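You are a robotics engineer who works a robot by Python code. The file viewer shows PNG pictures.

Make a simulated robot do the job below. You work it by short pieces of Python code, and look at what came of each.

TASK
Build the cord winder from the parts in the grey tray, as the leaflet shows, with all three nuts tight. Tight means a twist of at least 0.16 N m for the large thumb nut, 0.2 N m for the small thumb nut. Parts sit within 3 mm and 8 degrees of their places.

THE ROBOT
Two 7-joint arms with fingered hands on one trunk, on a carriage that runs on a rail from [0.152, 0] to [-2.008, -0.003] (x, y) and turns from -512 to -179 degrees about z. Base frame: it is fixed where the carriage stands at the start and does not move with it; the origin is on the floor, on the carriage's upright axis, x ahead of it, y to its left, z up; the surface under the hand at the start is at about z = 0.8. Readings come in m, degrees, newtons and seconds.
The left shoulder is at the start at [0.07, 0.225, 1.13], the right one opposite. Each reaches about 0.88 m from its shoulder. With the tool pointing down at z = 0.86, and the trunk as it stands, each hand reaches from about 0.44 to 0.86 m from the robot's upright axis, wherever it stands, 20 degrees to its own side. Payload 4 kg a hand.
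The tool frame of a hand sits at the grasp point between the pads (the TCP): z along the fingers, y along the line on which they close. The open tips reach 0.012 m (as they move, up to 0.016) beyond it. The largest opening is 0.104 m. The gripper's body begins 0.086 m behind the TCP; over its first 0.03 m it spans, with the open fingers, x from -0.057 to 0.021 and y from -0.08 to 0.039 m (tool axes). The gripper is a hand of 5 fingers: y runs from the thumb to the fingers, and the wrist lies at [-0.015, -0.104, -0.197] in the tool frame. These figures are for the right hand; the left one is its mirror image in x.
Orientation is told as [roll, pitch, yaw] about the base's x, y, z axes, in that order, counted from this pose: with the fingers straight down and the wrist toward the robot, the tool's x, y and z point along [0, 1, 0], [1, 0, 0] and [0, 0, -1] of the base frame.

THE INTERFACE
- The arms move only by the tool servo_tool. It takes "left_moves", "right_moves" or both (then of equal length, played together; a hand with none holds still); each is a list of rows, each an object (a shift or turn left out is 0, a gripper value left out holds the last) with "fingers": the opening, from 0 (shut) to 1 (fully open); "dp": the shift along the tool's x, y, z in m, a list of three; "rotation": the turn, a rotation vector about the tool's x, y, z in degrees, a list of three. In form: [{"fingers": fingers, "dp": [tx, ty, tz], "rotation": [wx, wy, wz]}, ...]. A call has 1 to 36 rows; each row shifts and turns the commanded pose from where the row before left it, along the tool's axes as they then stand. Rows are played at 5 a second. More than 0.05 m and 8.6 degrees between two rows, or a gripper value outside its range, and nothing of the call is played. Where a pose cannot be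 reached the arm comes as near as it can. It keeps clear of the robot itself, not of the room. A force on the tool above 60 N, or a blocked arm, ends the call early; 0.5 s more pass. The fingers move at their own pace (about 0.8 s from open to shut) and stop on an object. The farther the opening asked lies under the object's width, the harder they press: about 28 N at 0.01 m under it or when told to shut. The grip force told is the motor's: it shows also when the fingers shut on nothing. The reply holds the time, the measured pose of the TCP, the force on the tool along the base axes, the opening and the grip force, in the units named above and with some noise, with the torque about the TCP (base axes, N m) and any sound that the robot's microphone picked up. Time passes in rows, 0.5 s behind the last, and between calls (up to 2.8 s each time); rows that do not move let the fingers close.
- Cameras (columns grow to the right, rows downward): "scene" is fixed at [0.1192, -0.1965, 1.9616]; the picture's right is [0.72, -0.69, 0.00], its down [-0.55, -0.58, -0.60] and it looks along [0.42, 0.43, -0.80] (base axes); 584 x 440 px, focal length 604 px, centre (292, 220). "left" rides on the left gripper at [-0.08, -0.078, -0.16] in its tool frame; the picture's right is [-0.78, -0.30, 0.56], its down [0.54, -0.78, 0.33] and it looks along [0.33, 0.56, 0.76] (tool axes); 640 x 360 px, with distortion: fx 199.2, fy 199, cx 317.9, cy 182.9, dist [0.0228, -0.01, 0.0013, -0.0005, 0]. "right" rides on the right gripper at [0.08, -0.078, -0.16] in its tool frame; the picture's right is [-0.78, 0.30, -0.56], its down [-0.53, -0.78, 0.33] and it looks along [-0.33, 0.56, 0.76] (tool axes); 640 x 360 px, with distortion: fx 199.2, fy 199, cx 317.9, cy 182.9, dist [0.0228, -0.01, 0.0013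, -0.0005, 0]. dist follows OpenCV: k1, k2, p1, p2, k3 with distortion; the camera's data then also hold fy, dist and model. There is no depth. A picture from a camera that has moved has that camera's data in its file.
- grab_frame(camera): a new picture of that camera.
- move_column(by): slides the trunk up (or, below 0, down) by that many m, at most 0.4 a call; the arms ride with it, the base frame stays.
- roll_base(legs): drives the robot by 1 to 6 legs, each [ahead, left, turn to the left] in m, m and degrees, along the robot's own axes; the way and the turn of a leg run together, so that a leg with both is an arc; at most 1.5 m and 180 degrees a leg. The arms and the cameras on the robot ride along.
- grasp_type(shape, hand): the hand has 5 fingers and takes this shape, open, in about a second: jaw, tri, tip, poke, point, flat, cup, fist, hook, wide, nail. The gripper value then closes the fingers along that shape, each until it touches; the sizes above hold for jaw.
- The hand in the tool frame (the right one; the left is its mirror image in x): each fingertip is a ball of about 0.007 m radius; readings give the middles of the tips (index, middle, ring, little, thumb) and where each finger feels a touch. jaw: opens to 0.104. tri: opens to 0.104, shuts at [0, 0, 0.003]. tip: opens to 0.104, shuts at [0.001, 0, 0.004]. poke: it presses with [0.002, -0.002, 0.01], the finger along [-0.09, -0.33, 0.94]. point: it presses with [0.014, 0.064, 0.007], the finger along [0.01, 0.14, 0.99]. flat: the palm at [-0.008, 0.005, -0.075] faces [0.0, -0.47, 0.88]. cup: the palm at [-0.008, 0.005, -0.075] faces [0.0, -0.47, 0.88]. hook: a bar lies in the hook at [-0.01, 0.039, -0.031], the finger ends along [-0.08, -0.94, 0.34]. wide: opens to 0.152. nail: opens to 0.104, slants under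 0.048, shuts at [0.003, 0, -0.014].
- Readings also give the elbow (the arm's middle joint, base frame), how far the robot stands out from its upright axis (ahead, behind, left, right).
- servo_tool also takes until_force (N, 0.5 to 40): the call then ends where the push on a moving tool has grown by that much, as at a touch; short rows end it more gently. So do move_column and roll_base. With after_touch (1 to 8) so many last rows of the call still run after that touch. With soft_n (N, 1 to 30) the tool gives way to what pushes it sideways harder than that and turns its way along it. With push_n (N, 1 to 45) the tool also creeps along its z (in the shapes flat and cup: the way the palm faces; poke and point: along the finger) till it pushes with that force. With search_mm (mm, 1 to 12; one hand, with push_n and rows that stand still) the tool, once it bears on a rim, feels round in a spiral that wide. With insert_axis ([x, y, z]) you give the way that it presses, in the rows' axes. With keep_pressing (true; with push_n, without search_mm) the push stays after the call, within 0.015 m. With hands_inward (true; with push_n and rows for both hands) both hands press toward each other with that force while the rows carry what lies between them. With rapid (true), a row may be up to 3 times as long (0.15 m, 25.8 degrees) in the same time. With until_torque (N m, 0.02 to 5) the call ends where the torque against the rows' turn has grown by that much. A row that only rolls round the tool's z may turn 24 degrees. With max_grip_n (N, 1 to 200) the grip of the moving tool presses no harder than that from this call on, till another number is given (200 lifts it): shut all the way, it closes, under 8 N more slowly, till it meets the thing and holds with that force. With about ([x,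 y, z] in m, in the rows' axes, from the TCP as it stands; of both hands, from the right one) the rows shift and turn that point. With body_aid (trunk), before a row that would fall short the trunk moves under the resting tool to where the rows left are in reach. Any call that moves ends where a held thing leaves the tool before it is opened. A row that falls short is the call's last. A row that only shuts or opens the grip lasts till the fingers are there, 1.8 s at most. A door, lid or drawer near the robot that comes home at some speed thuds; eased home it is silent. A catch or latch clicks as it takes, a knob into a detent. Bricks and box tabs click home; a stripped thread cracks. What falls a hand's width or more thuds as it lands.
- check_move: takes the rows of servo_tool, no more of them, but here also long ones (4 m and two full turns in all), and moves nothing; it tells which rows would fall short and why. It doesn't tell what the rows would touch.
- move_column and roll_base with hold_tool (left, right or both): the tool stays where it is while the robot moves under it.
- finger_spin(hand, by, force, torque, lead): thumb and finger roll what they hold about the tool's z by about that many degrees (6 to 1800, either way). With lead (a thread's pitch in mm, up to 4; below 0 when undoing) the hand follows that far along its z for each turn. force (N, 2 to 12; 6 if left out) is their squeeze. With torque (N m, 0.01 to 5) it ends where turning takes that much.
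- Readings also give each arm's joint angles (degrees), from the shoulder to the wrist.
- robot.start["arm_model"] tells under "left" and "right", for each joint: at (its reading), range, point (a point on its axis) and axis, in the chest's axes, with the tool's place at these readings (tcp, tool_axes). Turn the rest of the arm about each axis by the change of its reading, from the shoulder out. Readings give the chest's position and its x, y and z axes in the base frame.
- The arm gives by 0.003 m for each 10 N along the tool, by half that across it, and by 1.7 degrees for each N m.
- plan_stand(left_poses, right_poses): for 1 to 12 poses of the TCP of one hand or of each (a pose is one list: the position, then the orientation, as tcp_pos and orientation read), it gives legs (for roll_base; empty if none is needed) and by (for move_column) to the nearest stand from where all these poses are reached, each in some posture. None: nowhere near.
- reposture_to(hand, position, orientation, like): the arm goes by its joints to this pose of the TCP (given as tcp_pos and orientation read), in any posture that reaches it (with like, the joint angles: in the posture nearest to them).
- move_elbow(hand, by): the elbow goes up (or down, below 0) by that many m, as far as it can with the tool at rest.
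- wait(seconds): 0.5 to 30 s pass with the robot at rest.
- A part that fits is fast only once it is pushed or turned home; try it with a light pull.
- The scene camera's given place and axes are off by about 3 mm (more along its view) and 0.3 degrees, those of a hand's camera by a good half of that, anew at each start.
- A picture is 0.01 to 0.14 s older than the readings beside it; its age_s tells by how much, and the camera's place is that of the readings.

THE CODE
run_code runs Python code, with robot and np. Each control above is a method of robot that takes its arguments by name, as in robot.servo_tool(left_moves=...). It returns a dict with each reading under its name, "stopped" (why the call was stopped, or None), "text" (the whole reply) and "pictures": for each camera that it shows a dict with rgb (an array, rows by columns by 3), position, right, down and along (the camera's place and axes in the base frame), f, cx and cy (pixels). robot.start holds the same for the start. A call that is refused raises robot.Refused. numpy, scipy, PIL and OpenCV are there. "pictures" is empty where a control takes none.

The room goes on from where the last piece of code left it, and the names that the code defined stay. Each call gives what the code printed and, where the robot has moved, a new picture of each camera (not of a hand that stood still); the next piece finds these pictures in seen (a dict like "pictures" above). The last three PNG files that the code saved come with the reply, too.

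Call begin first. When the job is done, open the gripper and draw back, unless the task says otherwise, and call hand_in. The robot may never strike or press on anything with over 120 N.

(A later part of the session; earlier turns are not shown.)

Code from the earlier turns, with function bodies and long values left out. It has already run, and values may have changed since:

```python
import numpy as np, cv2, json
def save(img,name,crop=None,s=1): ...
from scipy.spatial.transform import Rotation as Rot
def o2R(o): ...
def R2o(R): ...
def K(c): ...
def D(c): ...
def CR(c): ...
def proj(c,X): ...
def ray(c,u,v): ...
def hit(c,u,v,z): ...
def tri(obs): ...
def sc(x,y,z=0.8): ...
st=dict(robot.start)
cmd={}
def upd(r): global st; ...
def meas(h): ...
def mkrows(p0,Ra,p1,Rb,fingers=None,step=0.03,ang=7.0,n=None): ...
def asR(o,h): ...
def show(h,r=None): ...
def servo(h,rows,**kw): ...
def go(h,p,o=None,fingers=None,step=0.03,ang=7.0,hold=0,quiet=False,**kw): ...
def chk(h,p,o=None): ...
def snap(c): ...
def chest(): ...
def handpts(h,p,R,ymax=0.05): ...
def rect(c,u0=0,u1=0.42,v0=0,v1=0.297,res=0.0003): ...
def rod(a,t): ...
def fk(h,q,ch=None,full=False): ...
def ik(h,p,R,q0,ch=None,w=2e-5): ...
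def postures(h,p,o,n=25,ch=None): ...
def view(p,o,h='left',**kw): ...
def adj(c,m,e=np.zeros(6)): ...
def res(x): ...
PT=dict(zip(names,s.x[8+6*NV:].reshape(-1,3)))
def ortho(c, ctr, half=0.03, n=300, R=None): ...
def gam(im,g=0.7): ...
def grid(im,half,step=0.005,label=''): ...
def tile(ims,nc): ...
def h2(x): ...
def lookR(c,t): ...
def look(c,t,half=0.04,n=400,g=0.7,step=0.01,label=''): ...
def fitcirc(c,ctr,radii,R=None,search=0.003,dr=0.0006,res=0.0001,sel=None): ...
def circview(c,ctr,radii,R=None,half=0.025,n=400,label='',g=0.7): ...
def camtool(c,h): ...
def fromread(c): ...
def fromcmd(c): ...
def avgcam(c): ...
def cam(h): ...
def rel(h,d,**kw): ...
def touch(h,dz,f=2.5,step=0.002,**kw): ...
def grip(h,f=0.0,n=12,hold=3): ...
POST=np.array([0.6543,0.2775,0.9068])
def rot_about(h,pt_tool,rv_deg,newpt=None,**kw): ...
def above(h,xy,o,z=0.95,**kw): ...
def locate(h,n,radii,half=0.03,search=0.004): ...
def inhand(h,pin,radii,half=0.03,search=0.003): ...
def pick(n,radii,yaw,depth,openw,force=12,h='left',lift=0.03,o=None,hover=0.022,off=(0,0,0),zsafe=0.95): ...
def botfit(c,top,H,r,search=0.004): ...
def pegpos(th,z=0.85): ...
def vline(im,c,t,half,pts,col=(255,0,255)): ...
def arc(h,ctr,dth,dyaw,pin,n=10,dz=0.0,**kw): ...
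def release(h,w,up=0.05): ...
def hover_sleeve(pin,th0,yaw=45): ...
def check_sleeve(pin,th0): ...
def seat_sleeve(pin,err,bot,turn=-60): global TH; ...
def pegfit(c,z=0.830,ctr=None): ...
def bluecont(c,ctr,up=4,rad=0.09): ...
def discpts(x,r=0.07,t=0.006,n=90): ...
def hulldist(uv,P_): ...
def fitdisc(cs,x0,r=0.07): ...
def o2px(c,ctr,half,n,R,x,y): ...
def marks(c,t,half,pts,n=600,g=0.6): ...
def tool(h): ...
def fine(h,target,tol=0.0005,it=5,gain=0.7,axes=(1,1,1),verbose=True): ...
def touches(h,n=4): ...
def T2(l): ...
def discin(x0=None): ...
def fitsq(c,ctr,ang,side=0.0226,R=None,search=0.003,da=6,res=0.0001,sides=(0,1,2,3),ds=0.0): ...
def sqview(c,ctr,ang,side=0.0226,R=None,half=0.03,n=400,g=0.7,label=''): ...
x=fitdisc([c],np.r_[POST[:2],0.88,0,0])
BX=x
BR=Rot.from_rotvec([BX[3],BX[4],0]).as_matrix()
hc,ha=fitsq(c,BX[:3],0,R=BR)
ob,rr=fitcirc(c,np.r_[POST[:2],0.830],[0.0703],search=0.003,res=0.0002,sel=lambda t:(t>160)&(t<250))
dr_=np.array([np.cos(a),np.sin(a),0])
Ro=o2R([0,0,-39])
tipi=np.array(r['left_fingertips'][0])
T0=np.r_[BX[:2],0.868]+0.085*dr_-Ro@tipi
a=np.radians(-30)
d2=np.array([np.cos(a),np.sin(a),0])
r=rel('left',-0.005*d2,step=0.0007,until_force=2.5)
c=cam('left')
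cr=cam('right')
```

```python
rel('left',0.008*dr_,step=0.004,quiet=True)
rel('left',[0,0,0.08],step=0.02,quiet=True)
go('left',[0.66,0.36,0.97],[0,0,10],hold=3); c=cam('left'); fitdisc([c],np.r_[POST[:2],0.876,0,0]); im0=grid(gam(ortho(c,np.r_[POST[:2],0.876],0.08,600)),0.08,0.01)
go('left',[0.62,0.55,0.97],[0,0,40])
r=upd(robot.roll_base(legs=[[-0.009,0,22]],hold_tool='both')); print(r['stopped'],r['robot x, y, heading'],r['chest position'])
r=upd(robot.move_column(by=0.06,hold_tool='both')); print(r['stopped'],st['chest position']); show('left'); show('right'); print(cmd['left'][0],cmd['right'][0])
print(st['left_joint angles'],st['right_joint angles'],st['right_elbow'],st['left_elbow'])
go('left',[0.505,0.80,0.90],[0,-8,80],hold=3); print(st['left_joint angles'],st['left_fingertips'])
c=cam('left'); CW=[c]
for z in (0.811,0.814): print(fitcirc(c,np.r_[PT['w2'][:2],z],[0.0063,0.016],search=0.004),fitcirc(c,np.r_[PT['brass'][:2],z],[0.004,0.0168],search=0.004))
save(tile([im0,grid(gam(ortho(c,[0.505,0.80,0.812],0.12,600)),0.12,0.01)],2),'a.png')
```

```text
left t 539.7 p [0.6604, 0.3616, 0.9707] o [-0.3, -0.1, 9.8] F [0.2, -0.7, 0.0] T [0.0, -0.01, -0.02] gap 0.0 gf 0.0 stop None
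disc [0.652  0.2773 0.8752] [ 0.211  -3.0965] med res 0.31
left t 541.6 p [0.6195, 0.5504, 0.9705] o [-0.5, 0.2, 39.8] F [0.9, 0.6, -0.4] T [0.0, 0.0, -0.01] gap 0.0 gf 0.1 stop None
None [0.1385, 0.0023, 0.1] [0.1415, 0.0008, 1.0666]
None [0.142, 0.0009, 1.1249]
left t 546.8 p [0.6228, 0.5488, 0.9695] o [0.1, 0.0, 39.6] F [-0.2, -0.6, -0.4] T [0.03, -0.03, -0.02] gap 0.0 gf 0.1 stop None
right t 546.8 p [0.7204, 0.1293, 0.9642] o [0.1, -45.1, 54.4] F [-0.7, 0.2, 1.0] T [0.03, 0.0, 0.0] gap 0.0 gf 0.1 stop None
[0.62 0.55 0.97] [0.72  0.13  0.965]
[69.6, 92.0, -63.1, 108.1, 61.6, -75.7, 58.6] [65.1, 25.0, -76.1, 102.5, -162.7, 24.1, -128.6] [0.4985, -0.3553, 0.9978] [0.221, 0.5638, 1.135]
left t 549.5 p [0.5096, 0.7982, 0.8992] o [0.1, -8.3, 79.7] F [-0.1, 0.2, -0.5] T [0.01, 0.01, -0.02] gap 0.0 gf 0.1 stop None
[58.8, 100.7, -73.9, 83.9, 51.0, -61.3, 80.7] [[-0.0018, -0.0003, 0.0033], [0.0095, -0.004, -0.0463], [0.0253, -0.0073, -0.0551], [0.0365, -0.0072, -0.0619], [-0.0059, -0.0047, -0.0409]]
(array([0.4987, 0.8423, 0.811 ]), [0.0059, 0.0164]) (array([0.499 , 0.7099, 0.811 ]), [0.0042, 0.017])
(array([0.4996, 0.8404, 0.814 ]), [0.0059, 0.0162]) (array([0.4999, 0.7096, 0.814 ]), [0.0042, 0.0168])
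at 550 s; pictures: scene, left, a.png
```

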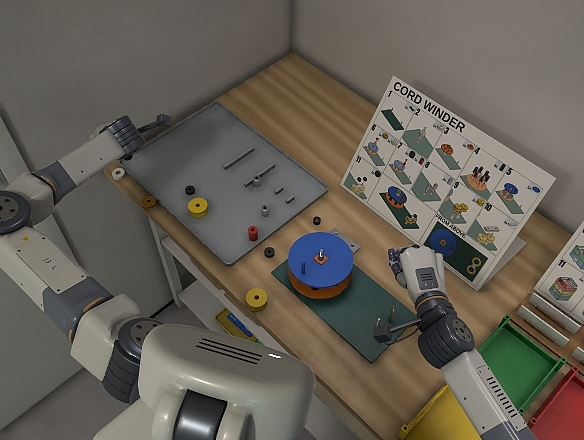

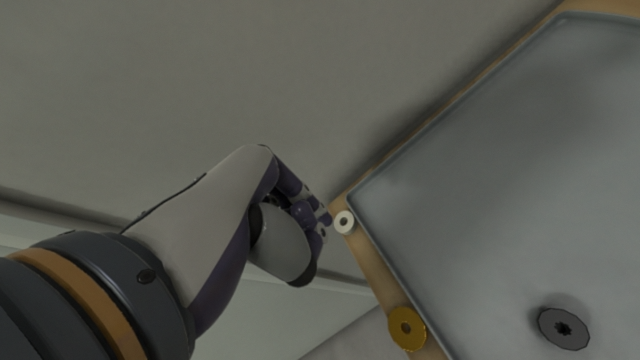

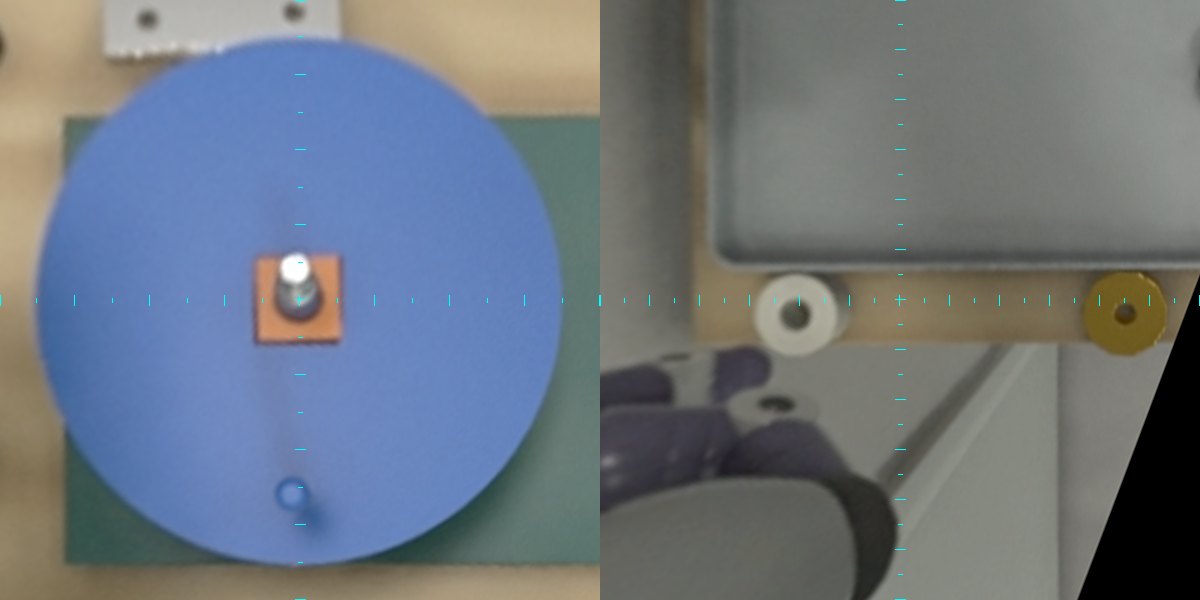

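```python
def sync(h,g=1.0):
    tp,tR=tool(h); p0,Ra=cmd[h]; cmd[h]=(p0+g*(tp-p0),Rot.from_rotvec(g*Rot.from_matrix(tR@Ra.T).as_rotvec()).as_matrix()@Ra); print('sync',((tp-p0)*1000).round(1))
sync('left',0.85)
Ro=o2R([0,-8,80]); tipi=np.array([-0.002,0.0,0.0033]); W2=np.array([0.4993,0.841,0.8135])
go('left',W2+[0,0,0.022]-Ro@tipi,Ro,step=0.01,until_force=3,hold=0); r=servo('left',[{}]*2)
c=cam('left'); tp,tR=c['tool']; p_,rr=fitcirc(c,W2,[0.016],search=0.004); tipw=tp+tR@c['tips'][0]; print(p_,rr,'tip',tipw)
im0=circview(c,p_,rr,half=0.04,n=600)
e=p_-tipw; rel('left',[e[0],e[1],-0.008],quiet=True)
r=touch('left',0.016,f=2.0,step=0.0015); print(r.get('left_touch'),r['left_fingertips'][0])
c=cam('left'); save(tile([im0,circview(c,p_,rr,half=0.04,n=600)],2),'a.png')
```

```text
sync [ 4.4 -1.5 -1. ]
left t 552.9 p [0.4977, 0.8421, 0.8385] o [-0.1, -7.9, 79.7] F [-0.1, 0.4, 0.3] T [-0.01, -0.02, 0.0] gap 0.0 gf 0.0 stop None
[0.4978 0.8396 0.8135] [0.0162] tip [0.4998 0.8416 0.8361]
left t 556.5 p [0.4957, 0.8392, 0.8218] o [-0.1, -7.9, 79.7] F [0.8, 0.6, 0.1] T [0.01, 0.01, -0.01] gap 0.0 gf 0.0 stop stopped in row 9 (left hand): the force on the tool changed by as much as was asked; the commanded pose now lies on the row's line, as far along as the tool got
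None [-0.0018, -0.0003, 0.0033]
at 557 s; pictures: scene, left, a.png
```

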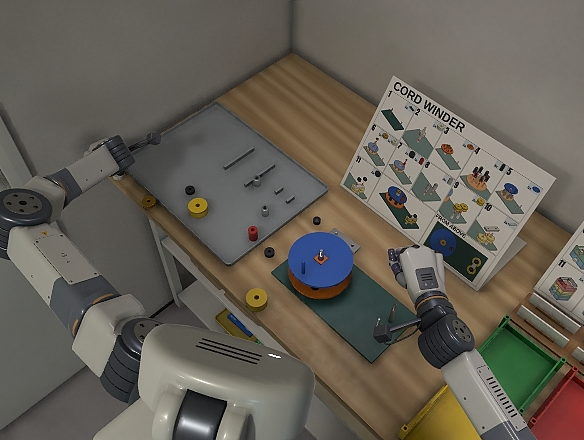

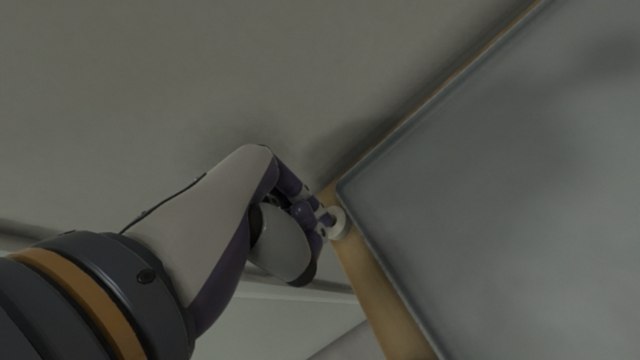

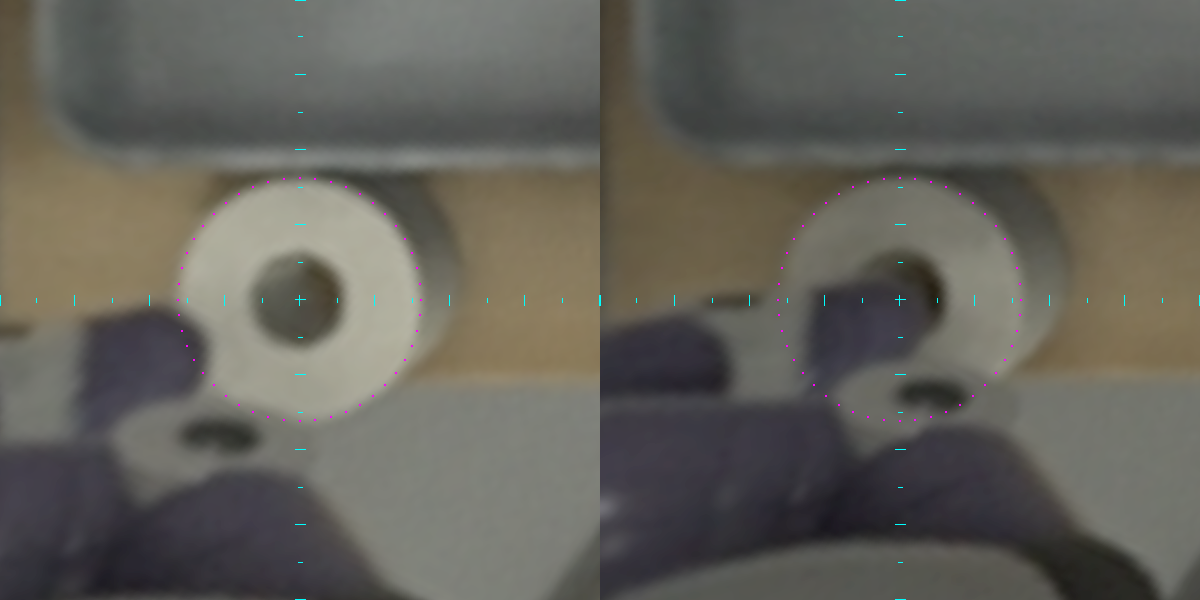

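```python
rel('left',[0.0025,0.0005,0.0005],quiet=True)
r=touch('left',0.008,f=2.0,step=0.001); print(r.get('left_touch'))
c=cam('left'); im0=circview(c,p_,rr,half=0.04,n=600)
rel('left',[0,0,-0.0012],hold=1); print(st.get('left_touch'))
r=rel('left',[0.0,-0.02,0],step=0.002,until_force=5); print(r.get('left_touch'))
c=cam('left'); p2,rr=fitcirc(c,p_+[0,-0.02,0],[0.016],search=0.005); print(p2)
save(tile([im0,circview(c,p2,rr,half=0.04,n=600)],2),'a.png')
```

```text
left t 559.2 p [0.4983, 0.8403, 0.8176] o [-0.1, -7.9, 79.7] F [-0.7, 0.6, 0.9] T [0.02, -0.01, 0.02] gap 0.0 gf 0.1 stop stopped in row 7 (left hand): the force on the tool changed by as much as was asked; the commanded pose now lies on the row's line, as far along as the tool got
[[-0.0005, 0.0013, 0.0059], None, None, None, None]
left t 559.6 p [0.4986, 0.8404, 0.8167] o [-0.2, -8.0, 79.7] F [-0.1, 0.1, 2.3] T [-0.03, -0.01, 0.0] gap 0.0 gf 0.1 stop None
[[-0.0014, 0.0005, 0.0049], None, None, None, None]
left t 562.1 p [0.4994, 0.8196, 0.816] o [-0.1, -7.9, 79.7] F [0.5, -0.4, 1.7] T [0.01, 0.0, 0.01] gap 0.0 gf 0.1 stop None
[[-0.002, -0.0022, 0.0045], None, None, None, None]
[0.5007 0.8189 0.8135]
at 562 s; pictures: scene, left, a.png
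```

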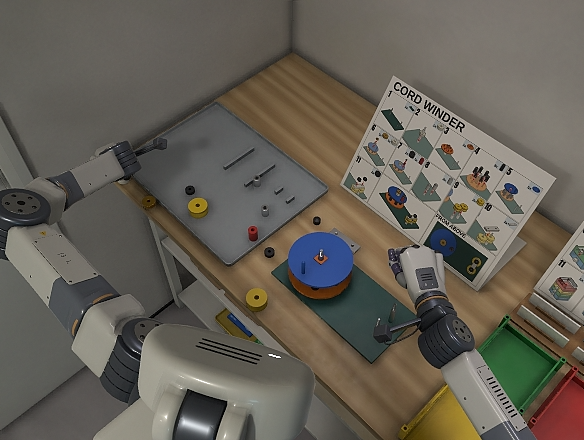

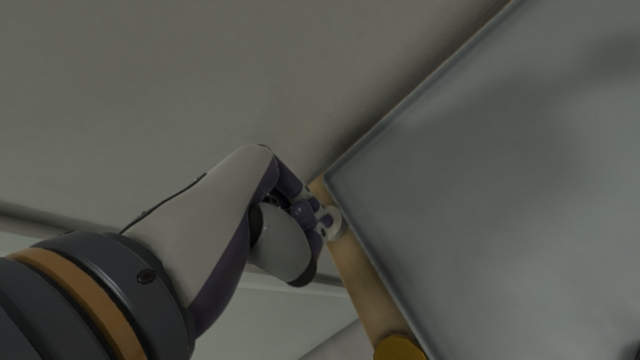

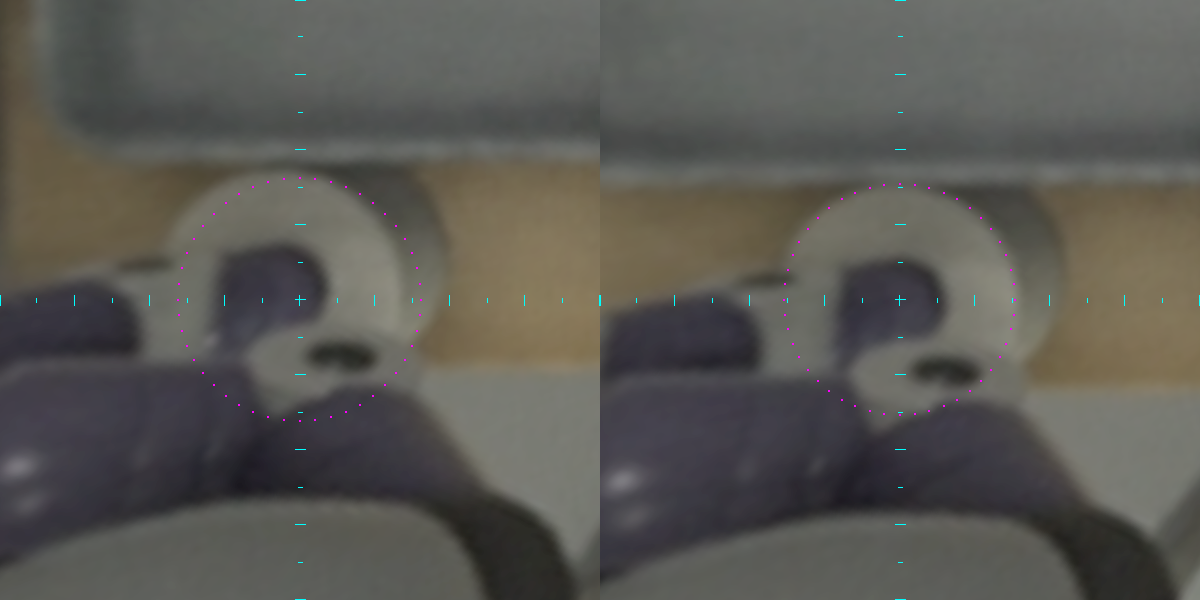

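```python
r=rel('left',[-0.0003,-0.022,0],step=0.002,until_force=5); print(r.get('left_touch'))
rel('left',[0,0,0.006],step=0.001,hold=1); print(st.get('left_touch'))
c=cam('left'); p2,rr=fitcirc(c,[0.4995,0.797,0.8135],[0.016],search=0.005); print(p2); im0=circview(c,p2,rr,half=0.04,n=500)
rel('left',[0,-0.005,0.05],step=0.012,quiet=True)
upd(robot.grasp_type(shape='tri',hand='left'))
go('left',[0.4995,0.797,0.845],[0,0,99],fingers=0.45,hold=3); print(st['left_joint angles'])
PT['w2']=np.array([0.4995,0.797,0.8135]); p_,im1,c=locate('left','w2',[0.0063,0.016])
save(tile([im0,circview(c,p_,[0.016],half=0.05,n=500)],2),'a.png')
```

```text
left t 565.1 p [0.5004, 0.7968, 0.8163] o [-0.1, -8.0, 79.7] F [0.5, 0.6, 1.6] T [0.01, 0.01, 0.01] gap 0.0 gf 0.0 stop None
[[-0.0017, 0.0054, 0.0054], None, None, None, None]
left t 566.7 p [0.4988, 0.7965, 0.8215] o [-0.1, -7.9, 79.7] F [0.3, 0.3, -0.5] T [-0.01, 0.0, -0.03] gap 0.0 gf 0.1 stop None
[[-0.0017, 0.0054, 0.0054], None, None, None, None]
[0.4988 0.7974 0.8135]
left t 570.7 p [0.5007, 0.7962, 0.844] o [0.1, 0.0, 99.0] F [0.7, -0.6, 0.1] T [0.0, 0.0, 0.0] gap 0.0466 gf 0.1 stop None
[55.0, 92.4, -72.4, 72.6, 58.0, -70.5, 90.9]
w2 seen [0.4989 0.7987 0.8135] [0.0059, 0.0162] shift [-0.6  1.7  0. ] tool-cmd [ 1.3 -0.8 -0.6]
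at 571 s; pictures: scene, left, a.png
```

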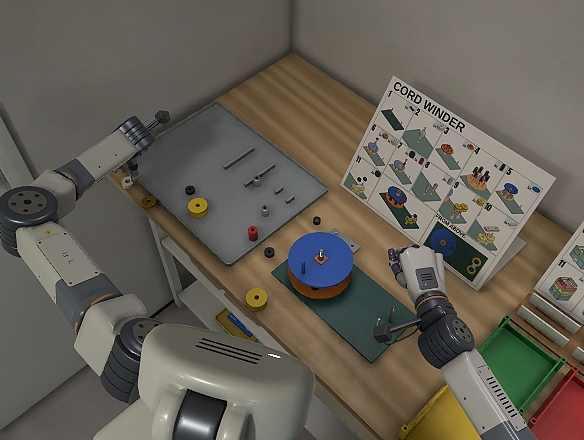

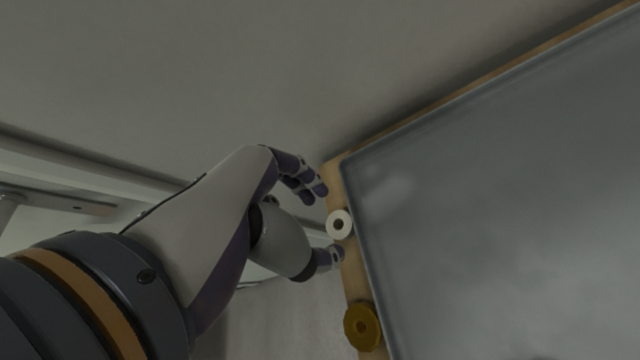

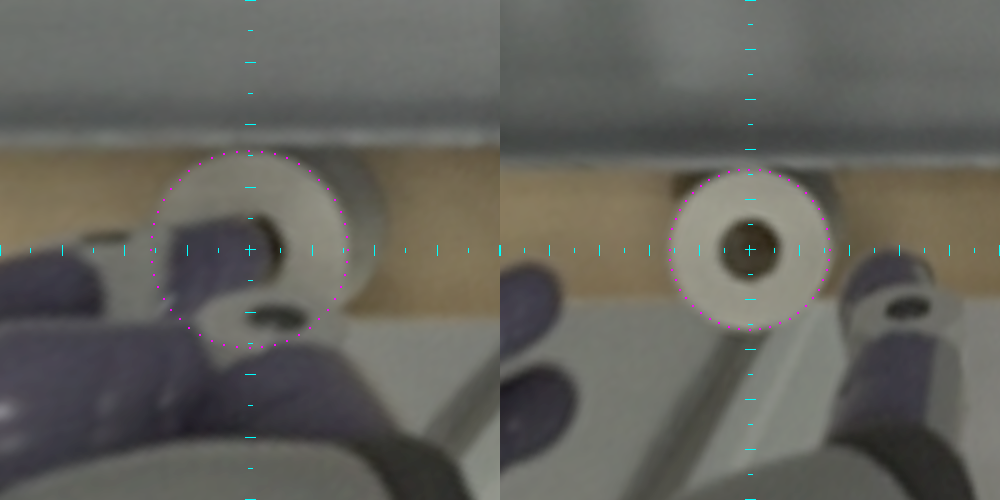

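```python
e=p_-c['tool'][0]-c['tool'][1]@[0,0.001,0]
rel('left',[0.8*e[0],0.8*e[1],-0.018],step=0.006,quiet=True)
r=touch('left',0.018,f=2.5,step=0.002); print(r.get('left_touch'))
c=cam('left'); tp,tR=c['tool']; p_,rr=fitcirc(c,p_,[0.0063,0.016]); print(p_,(p_-tp)@tR); im0=circview(c,p_,rr,half=0.04)
rel('left',[0,0,0.0008],quiet=True)
grip('left',0.0,12)
c=cam('left'); tp,tR=c['tool']; pin=(p_-tp)@tR
rel('left',[-0.001,0,0.025],step=0.005,hold=2)
pin,im1,c=inhand('left',pin,[0.0063,0.016],half=0.04); save(tile([im0,im1],2),'a.png',s=1.3)
```

```text
left t 574.2 p [0.4992, 0.7984, 0.812] o [0.1, 0.0, 99.0] F [0.4, 0.1, 1.0] T [0.01, -0.01, 0.03] gap 0.0467 gf 0.0 stop stopped in row 9 (left hand): the force on the tool changed by as much as was asked; the commanded pose now lies on the row's line, as far along as the tool got
[None, [0.0105, 0.0304, 0.0126], None, None, None]
[0.4992 0.7986 0.8135] [-0.0003  0.0003 -0.0017]
left t 576.6 p [0.4994, 0.7965, 0.8126] o [0.1, 0.0, 99.0] F [-0.6, 1.0, -0.4] T [-0.02, -0.03, 0.0] gap 0.0257 gf 11.8 stop None
[[-0.009, 0.019, 0.0042], [0.0091, 0.0179, 0.0042], [0.0247, -0.0069, -0.0597], [0.036, -0.007, -0.0659], [0.0, -0.0203, 0.002]] [('left_touch', [[-0.0066, 0.0149, 0.0035], [0.0073, 0.0128, 0.0052], None, None, [0.0004, -0.0142, 0.0026]])]
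left t 578.3 p [0.4983, 0.798, 0.8391] o [0.1, 0.0, 99.0] F [-1.1, 0.1, 0.5] T [-0.02, 0.0, 0.01] gap 0.0253 gf 11.4 stop None
in hand [0.4978 0.7996 0.8406] [0.0061, 0.016] tool [ 0.0006  0.0013 -0.0014]
at 578 s; pictures: scene, left, a.png
```

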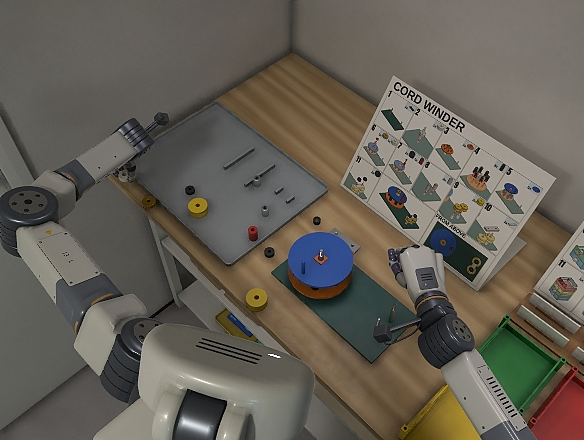

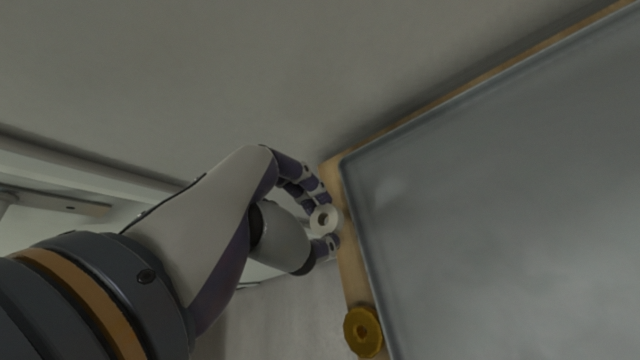

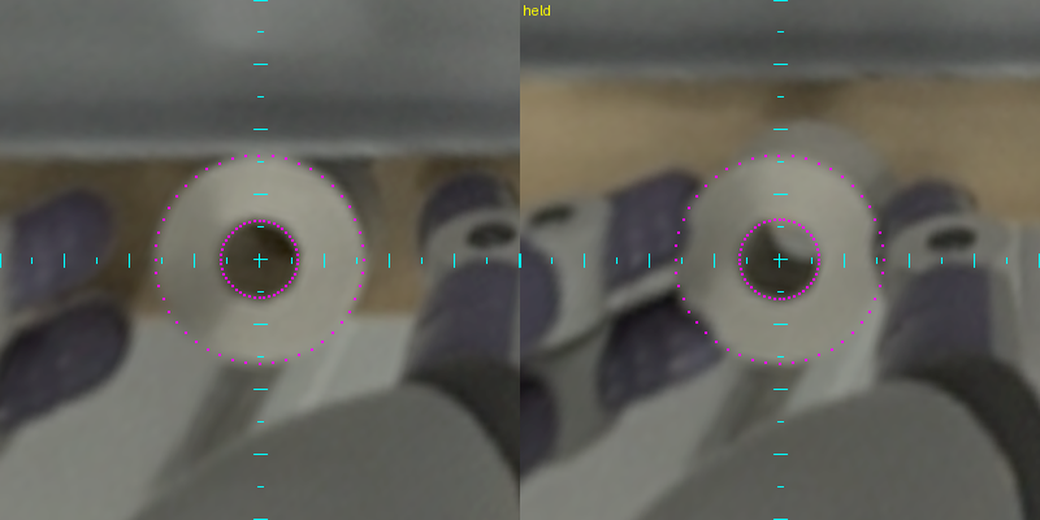

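```python
go('left',[0.53,0.74,0.95],[0,0,80],quiet=True)
go('left',[0.64,0.42,0.97],[0,0,0],quiet=True); sync('left',0.5)
Ro=o2R([0,0,-38])
go('left',np.r_[POST[:2]-(Ro@pin)[:2],0.96],Ro,quiet=True)
rel('left',[0,0,-0.03],step=0.01,hold=3); print(st['left_joint angles'])
pin,im,c=inhand('left',pin,[0.0063,0.016]); top=c['tool'][0]+c['tool'][1]@pin
ctr,rr=fitcirc(c,np.r_[POST[:2],0.876],[0.0703],search=0.004,res=0.0002); print(ctr,rr,'ERR',((ctr-top)[:2]*1000).round(1))
cr=cam('right')
save(tile([circview(c,top,[0.0063,0.016],half=0.04,n=600),look(cr,[0.654,0.2775,0.91],0.04,600)],2),'a.png')
```

```text
sync [ 1.5 -2.   3.6]
left t 585.7 p [0.6534, 0.2788, 0.929] o [-0.2, 0.1, -38.0] F [0.6, 0.8, -0.9] T [0.01, 0.02, -0.02] gap 0.024 gf 11.6 stop None
[63.2, 72.3, -58.5, 114.5, 84.1, -61.6, 2.1]
in hand [0.6537 0.2782 0.9303] [0.0061, 0.0162] tool [ 0.0005  0.0011 -0.0014]
[0.6535 0.2761 0.876 ] [0.0701] ERR [-0.2 -2.1]
at 586 s; pictures: scene, left, a.png
```

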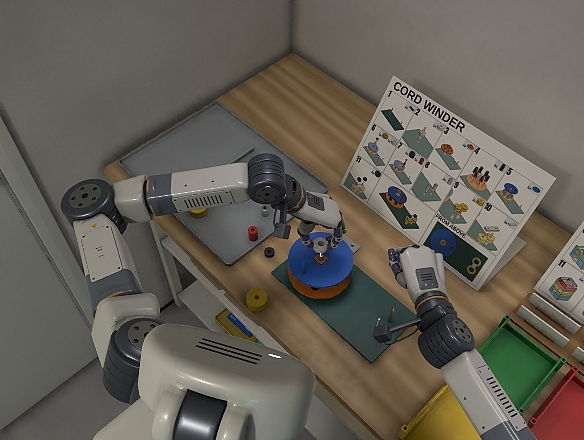

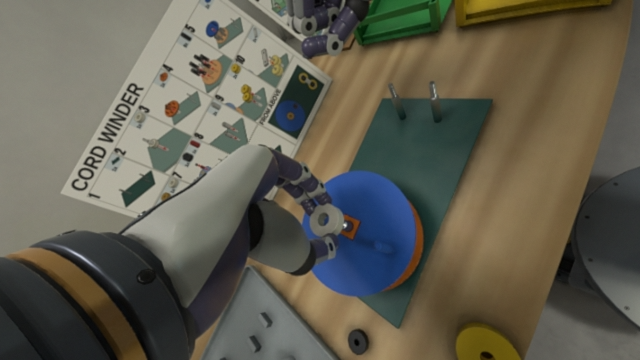

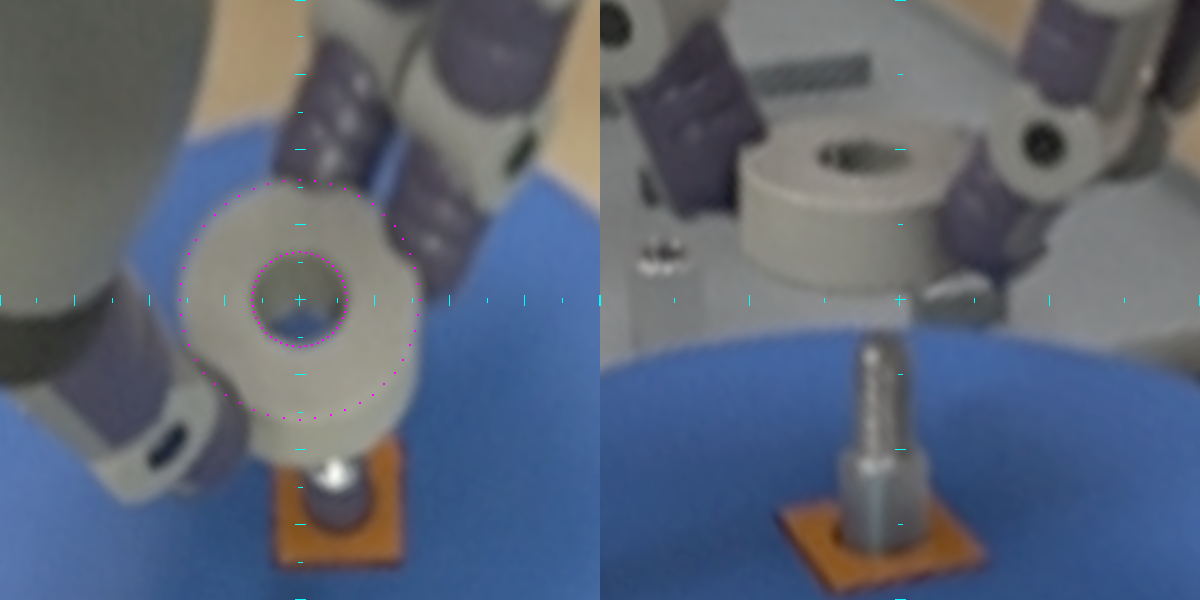

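```python
rel('left',[0.0017,-0.0014,-0.005],quiet=True)
r=touch('left',0.042,f=4,step=0.002)
q,im,c=inhand('left',pin,[0.016]); cr=cam('right')
save(tile([im,look(cr,[0.654,0.2775,0.89],0.04,400)],2),'a.png',s=1.4)
```

```text
left t 591.2 p [0.6549, 0.2778, 0.886] o [-0.1, 0.1, -38.0] F [0.8, 1.0, 1.6] T [0.01, 0.01, -0.01] gap 0.0241 gf 11.4 stop stopped in row 21 (left hand): the force on the tool changed by as much as was asked; the commanded pose now lies on the row's line, as far along as the tool got
in hand [0.6557 0.2771 0.888 ] [0.0164] tool [ 0.0006  0.001  -0.0014]
at 591 s; pictures: scene, left, a.png
```

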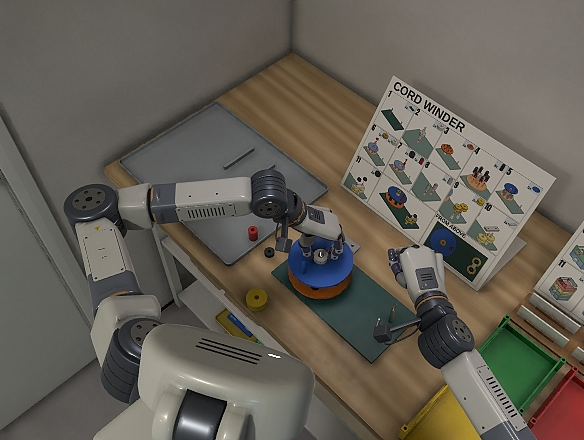

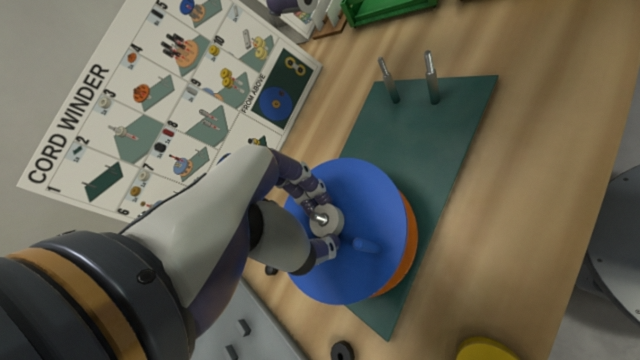

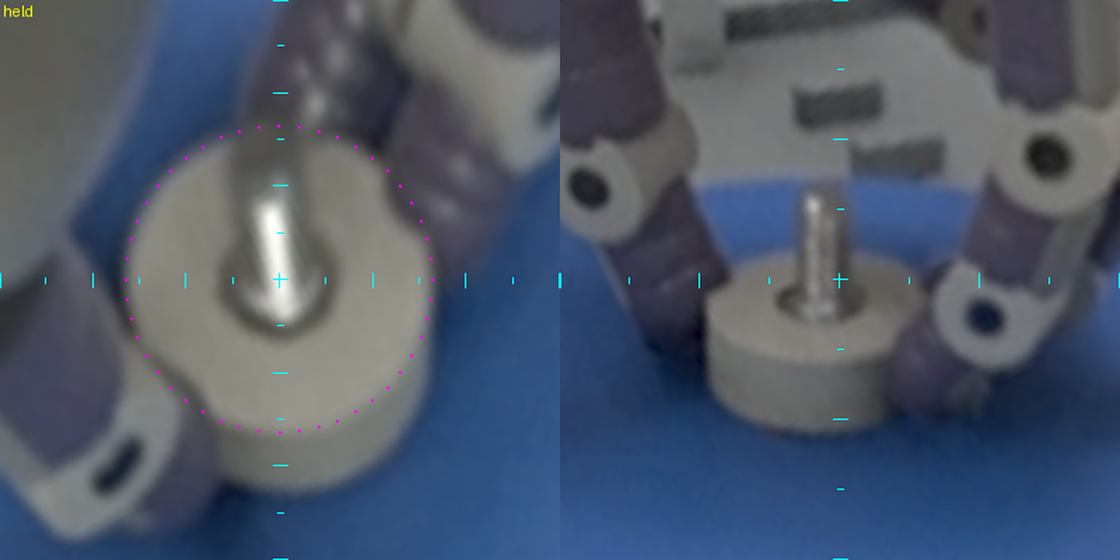

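```python
release('left',0.042,0.065)
upd(robot.grasp_type(shape='poke',hand='left'))
Ro=o2R([0,0,0]); tipi=np.array([-0.002,0.0,0.0033])
def crank(th,z,r=0.052): return np.r_[POST[:2]+r*np.array([np.cos(np.radians(th)),np.sin(np.radians(th))]),z]
go('left',crank(160,0.945)-Ro@tipi,Ro,hold=2); sync('left',0.6)
go('left',crank(160,0.906)-Ro@tipi,Ro,step=0.006,until_force=3)
r=arc('left',POST,97,0,tipi,n=32,until_force=4)
r=servo('left',[{}]*2)
rel('left',[-0.004,0.001,0.05],step=0.012,hold=2)
c=cam('left'); cr=cam('right')
save(tile([grid(gam(ortho(c,np.r_[POST[:2],0.876],0.08,600)),0.08,0.01),look(cr,POST-[0,0,0.04],0.1,600)],2),'a.png')
```

```text
left t 597.8 p [0.6056, 0.2967, 0.9482] o [-0.2, 0.1, 0.1] F [-0.2, -0.1, 0.6] T [0.01, 0.01, -0.03] gap 0.0002 gf 0.0 stop None
sync [-0.3 -0.6 -0.2]
left t 599.8 p [0.6049, 0.298, 0.9087] o [-0.2, 0.1, 0.1] F [-0.1, -0.4, 0.0] T [0.0, 0.03, 0.02] gap 0.0002 gf 0.1 stop None
left t 606.7 p [0.641, 0.2301, 0.9084] o [-0.1, 0.1, 0.2] F [0.3, 1.9, -0.3] T [-0.01, -0.01, 0.06] gap 0.0002 gf 0.0 stop None
left t 609.1 p [0.6391, 0.2306, 0.9602] o [-0.2, 0.1, 0.1] F [0.4, 0.9, -0.4] T [-0.03, 0.03, 0.0] gap 0.0002 gf 0.1 stop None
at 609 s; pictures: scene, left, a.png
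```

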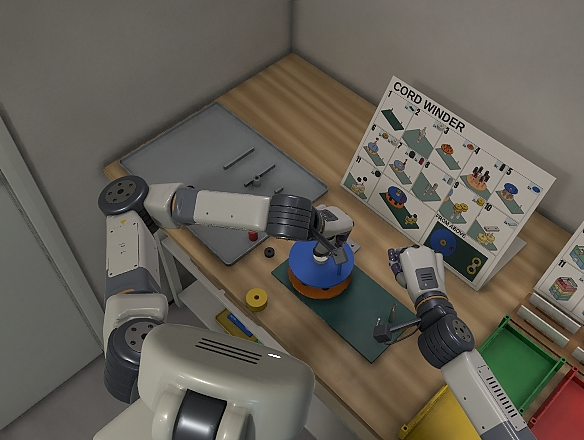

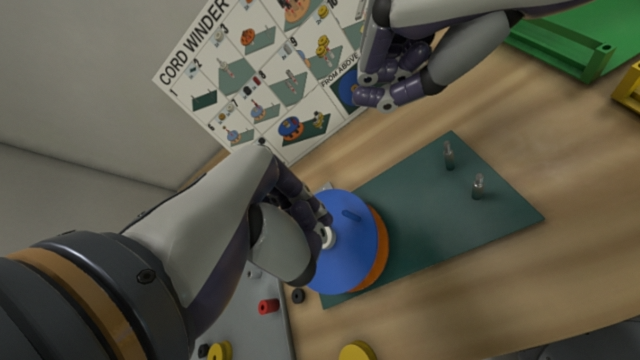

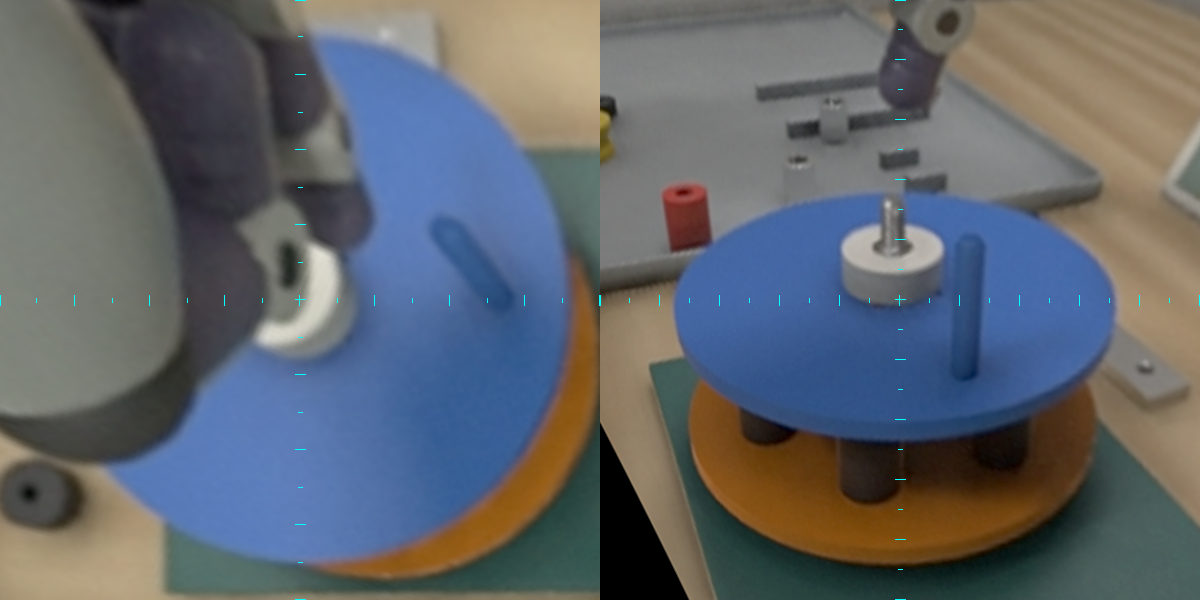

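```python
def pick_low(n,radii,yaw,openw,force=12,off=(0,0.001,0),back=0.0008,zsafe=0.96,lift=0.025,liftxy=(0,0),h='left'):
    o=[0,0,yaw]
    above(h,PT[n],o,z=zsafe,fingers=openw/0.104); sync(h,0.5)
    go(h,PT[n]+[0,0,0.028],o,hold=3,step=0.02,quiet=True)
    p_,im0,c=locate(h,n,radii); e=p_-c['tool'][0]-c['tool'][1]@np.array(off)
    rel(h,[0.85*e[0],0.85*e[1],-0.014],step=0.006,quiet=True,hold=2)
    c=cam(h); p_,rr=fitcirc(c,p_,radii); e=p_-c['tool'][0]-c['tool'][1]@np.array(off); print('resid',(e*1000).round(1))
    if np.linalg.norm(e[:2])>0.001: rel(h,[0.7*e[0],0.7*e[1],0],quiet=True)
    r=touch(h,0.024,f=2.5,step=0.002); print(r.get(h+'_touch'))
    c=cam(h); tp,tR=c['tool']; p_,rr=fitcirc(c,p_,radii); print(p_,rr,(p_-tp)@tR); im1=circview(c,p_,rr,half=0.03)
    if tp[2]>PT[n][2]+0.005: save(tile([im0,im1],2),'a.png'); raise RuntimeError('stopped high')
    rel(h,[0,0,back],quiet=True)
    grip(h,0.0,force)
    c=cam(h); tp,tR=c['tool']; pin=(p_-tp)@tR
    rel(h,[liftxy[0],liftxy[1],lift],step=0.005,hold=2)
    pin,im2,c=inhand(h,pin,radii)
    return pin,[im0,im1,im2]
upd(robot.grasp_type(shape='tri',hand='left'))
PT['brass']=np.array([0.4997,0.7097,0.8135]); BRS=[0.0042,0.0168]
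pin,ims=pick_low('brass',BRS,99,0.047,liftxy=(-0.001,0)); save(tile(ims,3),'a.png')
```

```text
sync [-0.8  0.1 -1.2]
brass seen [0.4968 0.7095 0.8135] [0.004, 0.0168] shift [-2.9 -0.2  0. ] tool-cmd [-0.9 -0.6 -1.5]
resid [ -0.3  -0.9 -14. ]
left t 619.5 p [0.4972, 0.71, 0.8111] o [0.2, 0.0, 98.9] F [-0.6, 0.4, 1.1] T [-0.03, -0.01, -0.04] gap 0.0469 gf 0.0 stop stopped in row 10 (left hand): the force on the tool changed by as much as was asked; the commanded pose now lies on the row's line, as far along as the tool got
None
[0.4982 0.7094 0.8135] [0.0038, 0.0168] [-0.0006 -0.0008 -0.0021]
left t 621.6 p [0.4975, 0.7103, 0.8133] o [0.2, -0.1, 98.9] F [0.2, 0.5, 0.3] T [0.01, -0.01, 0.0] gap 0.0218 gf 11.9 stop None
[[-0.0093, 0.0182, 0.0052], [0.0096, 0.0165, 0.0027], [0.0249, -0.0065, -0.0613], [0.0368, -0.0075, -0.0665], [-0.0001, -0.0219, 0.003]] [('left_touch', [[-0.0085, 0.0141, 0.0054], [0.0063, 0.0128, 0.0029], None, None, [-0.0015, -0.0175, 0.0036]])]
left t 623.4 p [0.4965, 0.7087, 0.8371] o [0.2, -0.1, 98.9] F [-0.8, 0.3, -1.9] T [-0.01, 0.01, 0.0] gap 0.0223 gf 12.6 stop None
in hand [0.4962 0.7102 0.8386] [0.0038, 0.0166] tool [ 0.0001  0.0012 -0.0007]
at 623 s; pictures: scene, left, a.png
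```

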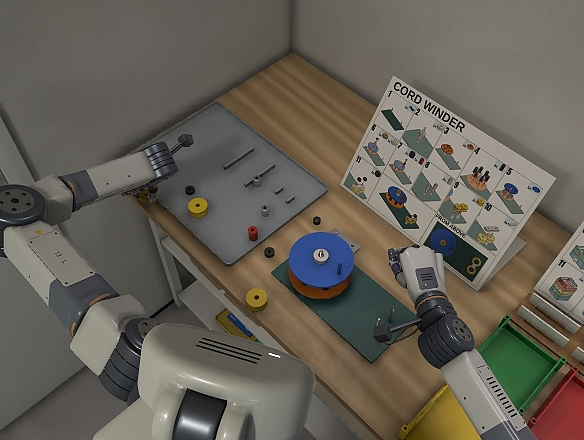

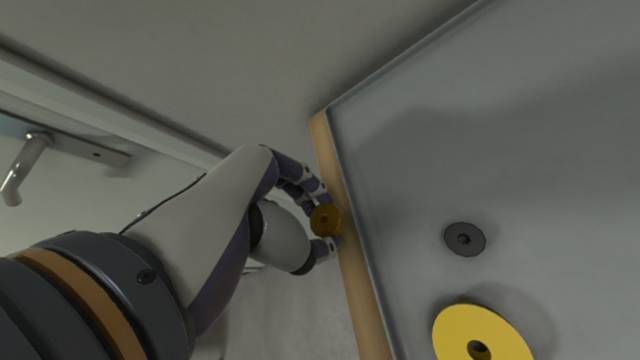

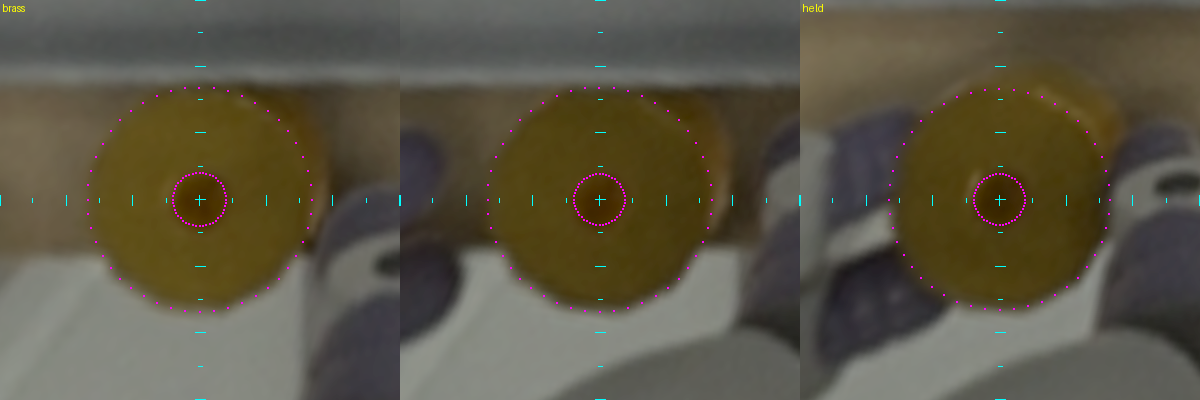

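```python
go('left',[0.53,0.68,0.95],[0,0,80],quiet=True)
go('left',[0.64,0.42,0.97],[0,0,20],quiet=True); sync('left',0.5)
Ro=o2R([0,0,5])
go('left',np.r_[POST[:2]-(Ro@pin)[:2],0.96],Ro,quiet=True)
rel('left',[0,0,-0.028],step=0.01,hold=3); print(st['left_joint angles'])
def nutcheck(pin,radii,refctr,refr,tgt,half=0.03):
    pin,im,c=inhand('left',pin,radii); top=c['tool'][0]+c['tool'][1]@pin
    ctr,rr=fitcirc(c,refctr,refr,search=0.004); print('ref',ctr,rr,'ERR',((ctr-top)[:2]*1000).round(1))
    cr=cam('right')
    return pin,ctr-top,[circview(c,top,radii,half=0.04,n=400),circview(c,ctr,rr,half=0.04,n=400),look(cr,tgt,half,400,step=0.005)],c,cr
pin,err,ims,c,cr=nutcheck(pin,BRS,np.r_[POST[:2],0.888],[0.016],[0.654,0.2775,0.915])
save(tile(ims[:2],2),'b.png'); save(look(cr,[0.654,0.2775,0.912],0.03,900,step=0.005),'a.png')
```

```text
sync [ 1.  -2.8  2.2]
left t 630.1 p [0.6531, 0.2774, 0.9294] o [0.3, -0.2, 5.0] F [-0.3, 0.0, -0.6] T [-0.03, -0.04, 0.0] gap 0.0223 gf 11.7 stop None
[57.5, 65.2, -52.1, 125.0, 51.8, -84.2, 57.4]
in hand [0.6538 0.2776 0.9303] [0.0038, 0.0168] tool [-0.0006  0.0007 -0.0007]
ref [0.651  0.2744 0.888 ] [0.016] ERR [-2.8 -3.2]
at 630 s; pictures: scene, left, b.png, a.png
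```

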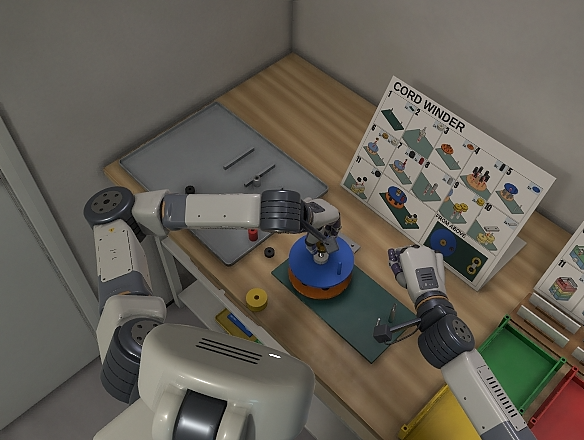

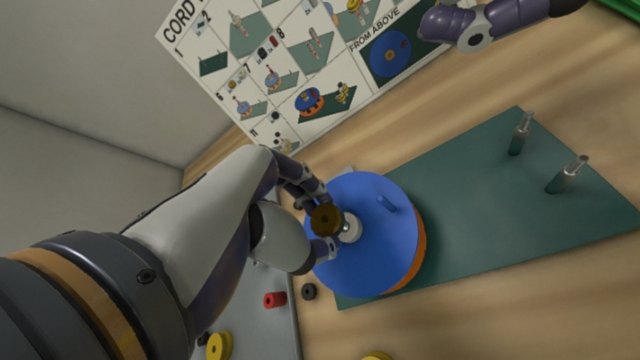

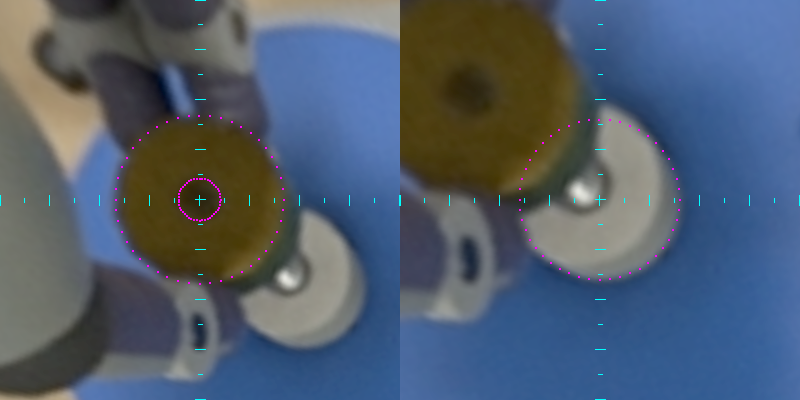

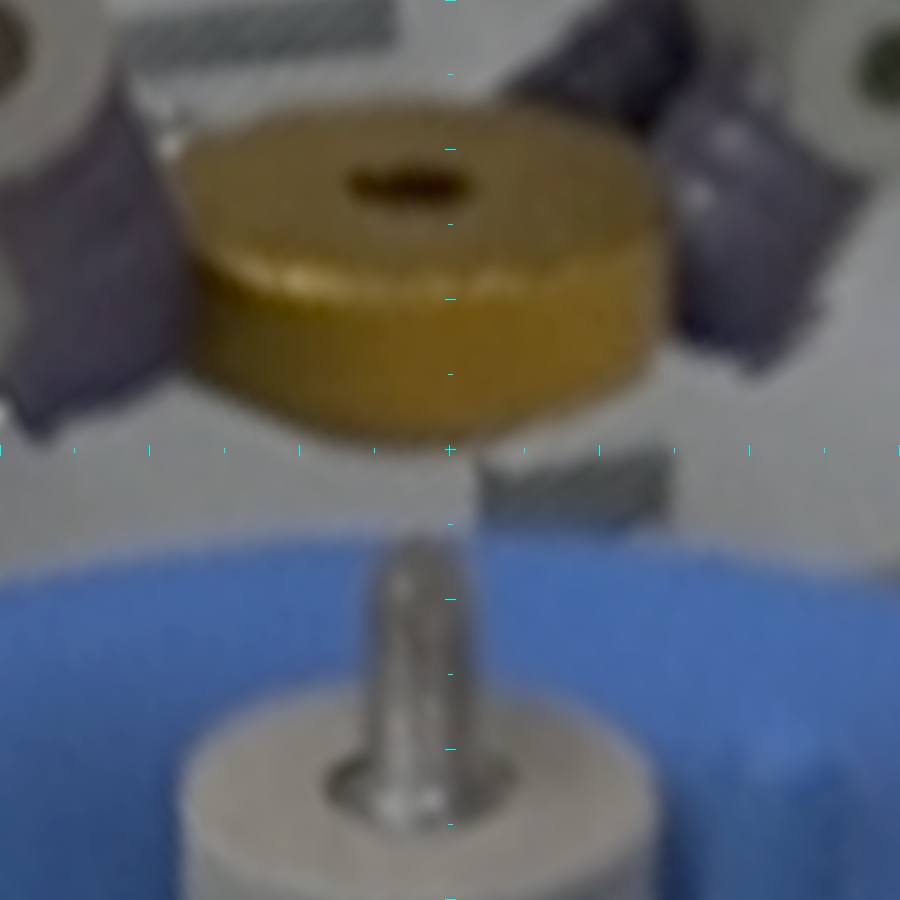

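```python
rel('left',[0.0008,0.0006,-0.008],hold=2)
cr=cam('right'); im0=look(cr,[0.654,0.2775,0.905],0.03,600,step=0.005)
r=touch('left',0.016,f=3,step=0.001)
cr=cam('right'); q,im,c=inhand('left',pin,BRS)
save(tile([im0,look(cr,[0.654,0.2775,0.905],0.03,600,step=0.005)],2),'a.png')
```

```text
left t 630.8 p [0.6551, 0.2786, 0.9219] o [0.3, -0.2, 5.0] F [-0.5, 0.4, -0.8] T [0.04, -0.01, -0.03] gap 0.0223 gf 12.2 stop None
left t 634.4 p [0.654, 0.2779, 0.906] o [0.3, -0.2, 5.0] F [0.4, -0.1, -0.9] T [-0.02, 0.0, -0.01] gap 0.0217 gf 11.5 stop None
in hand [0.6548 0.2783 0.9072] [0.004, 0.017] tool [-0.0006  0.0008 -0.0007]
at 634 s; pictures: scene, left, a.png
```

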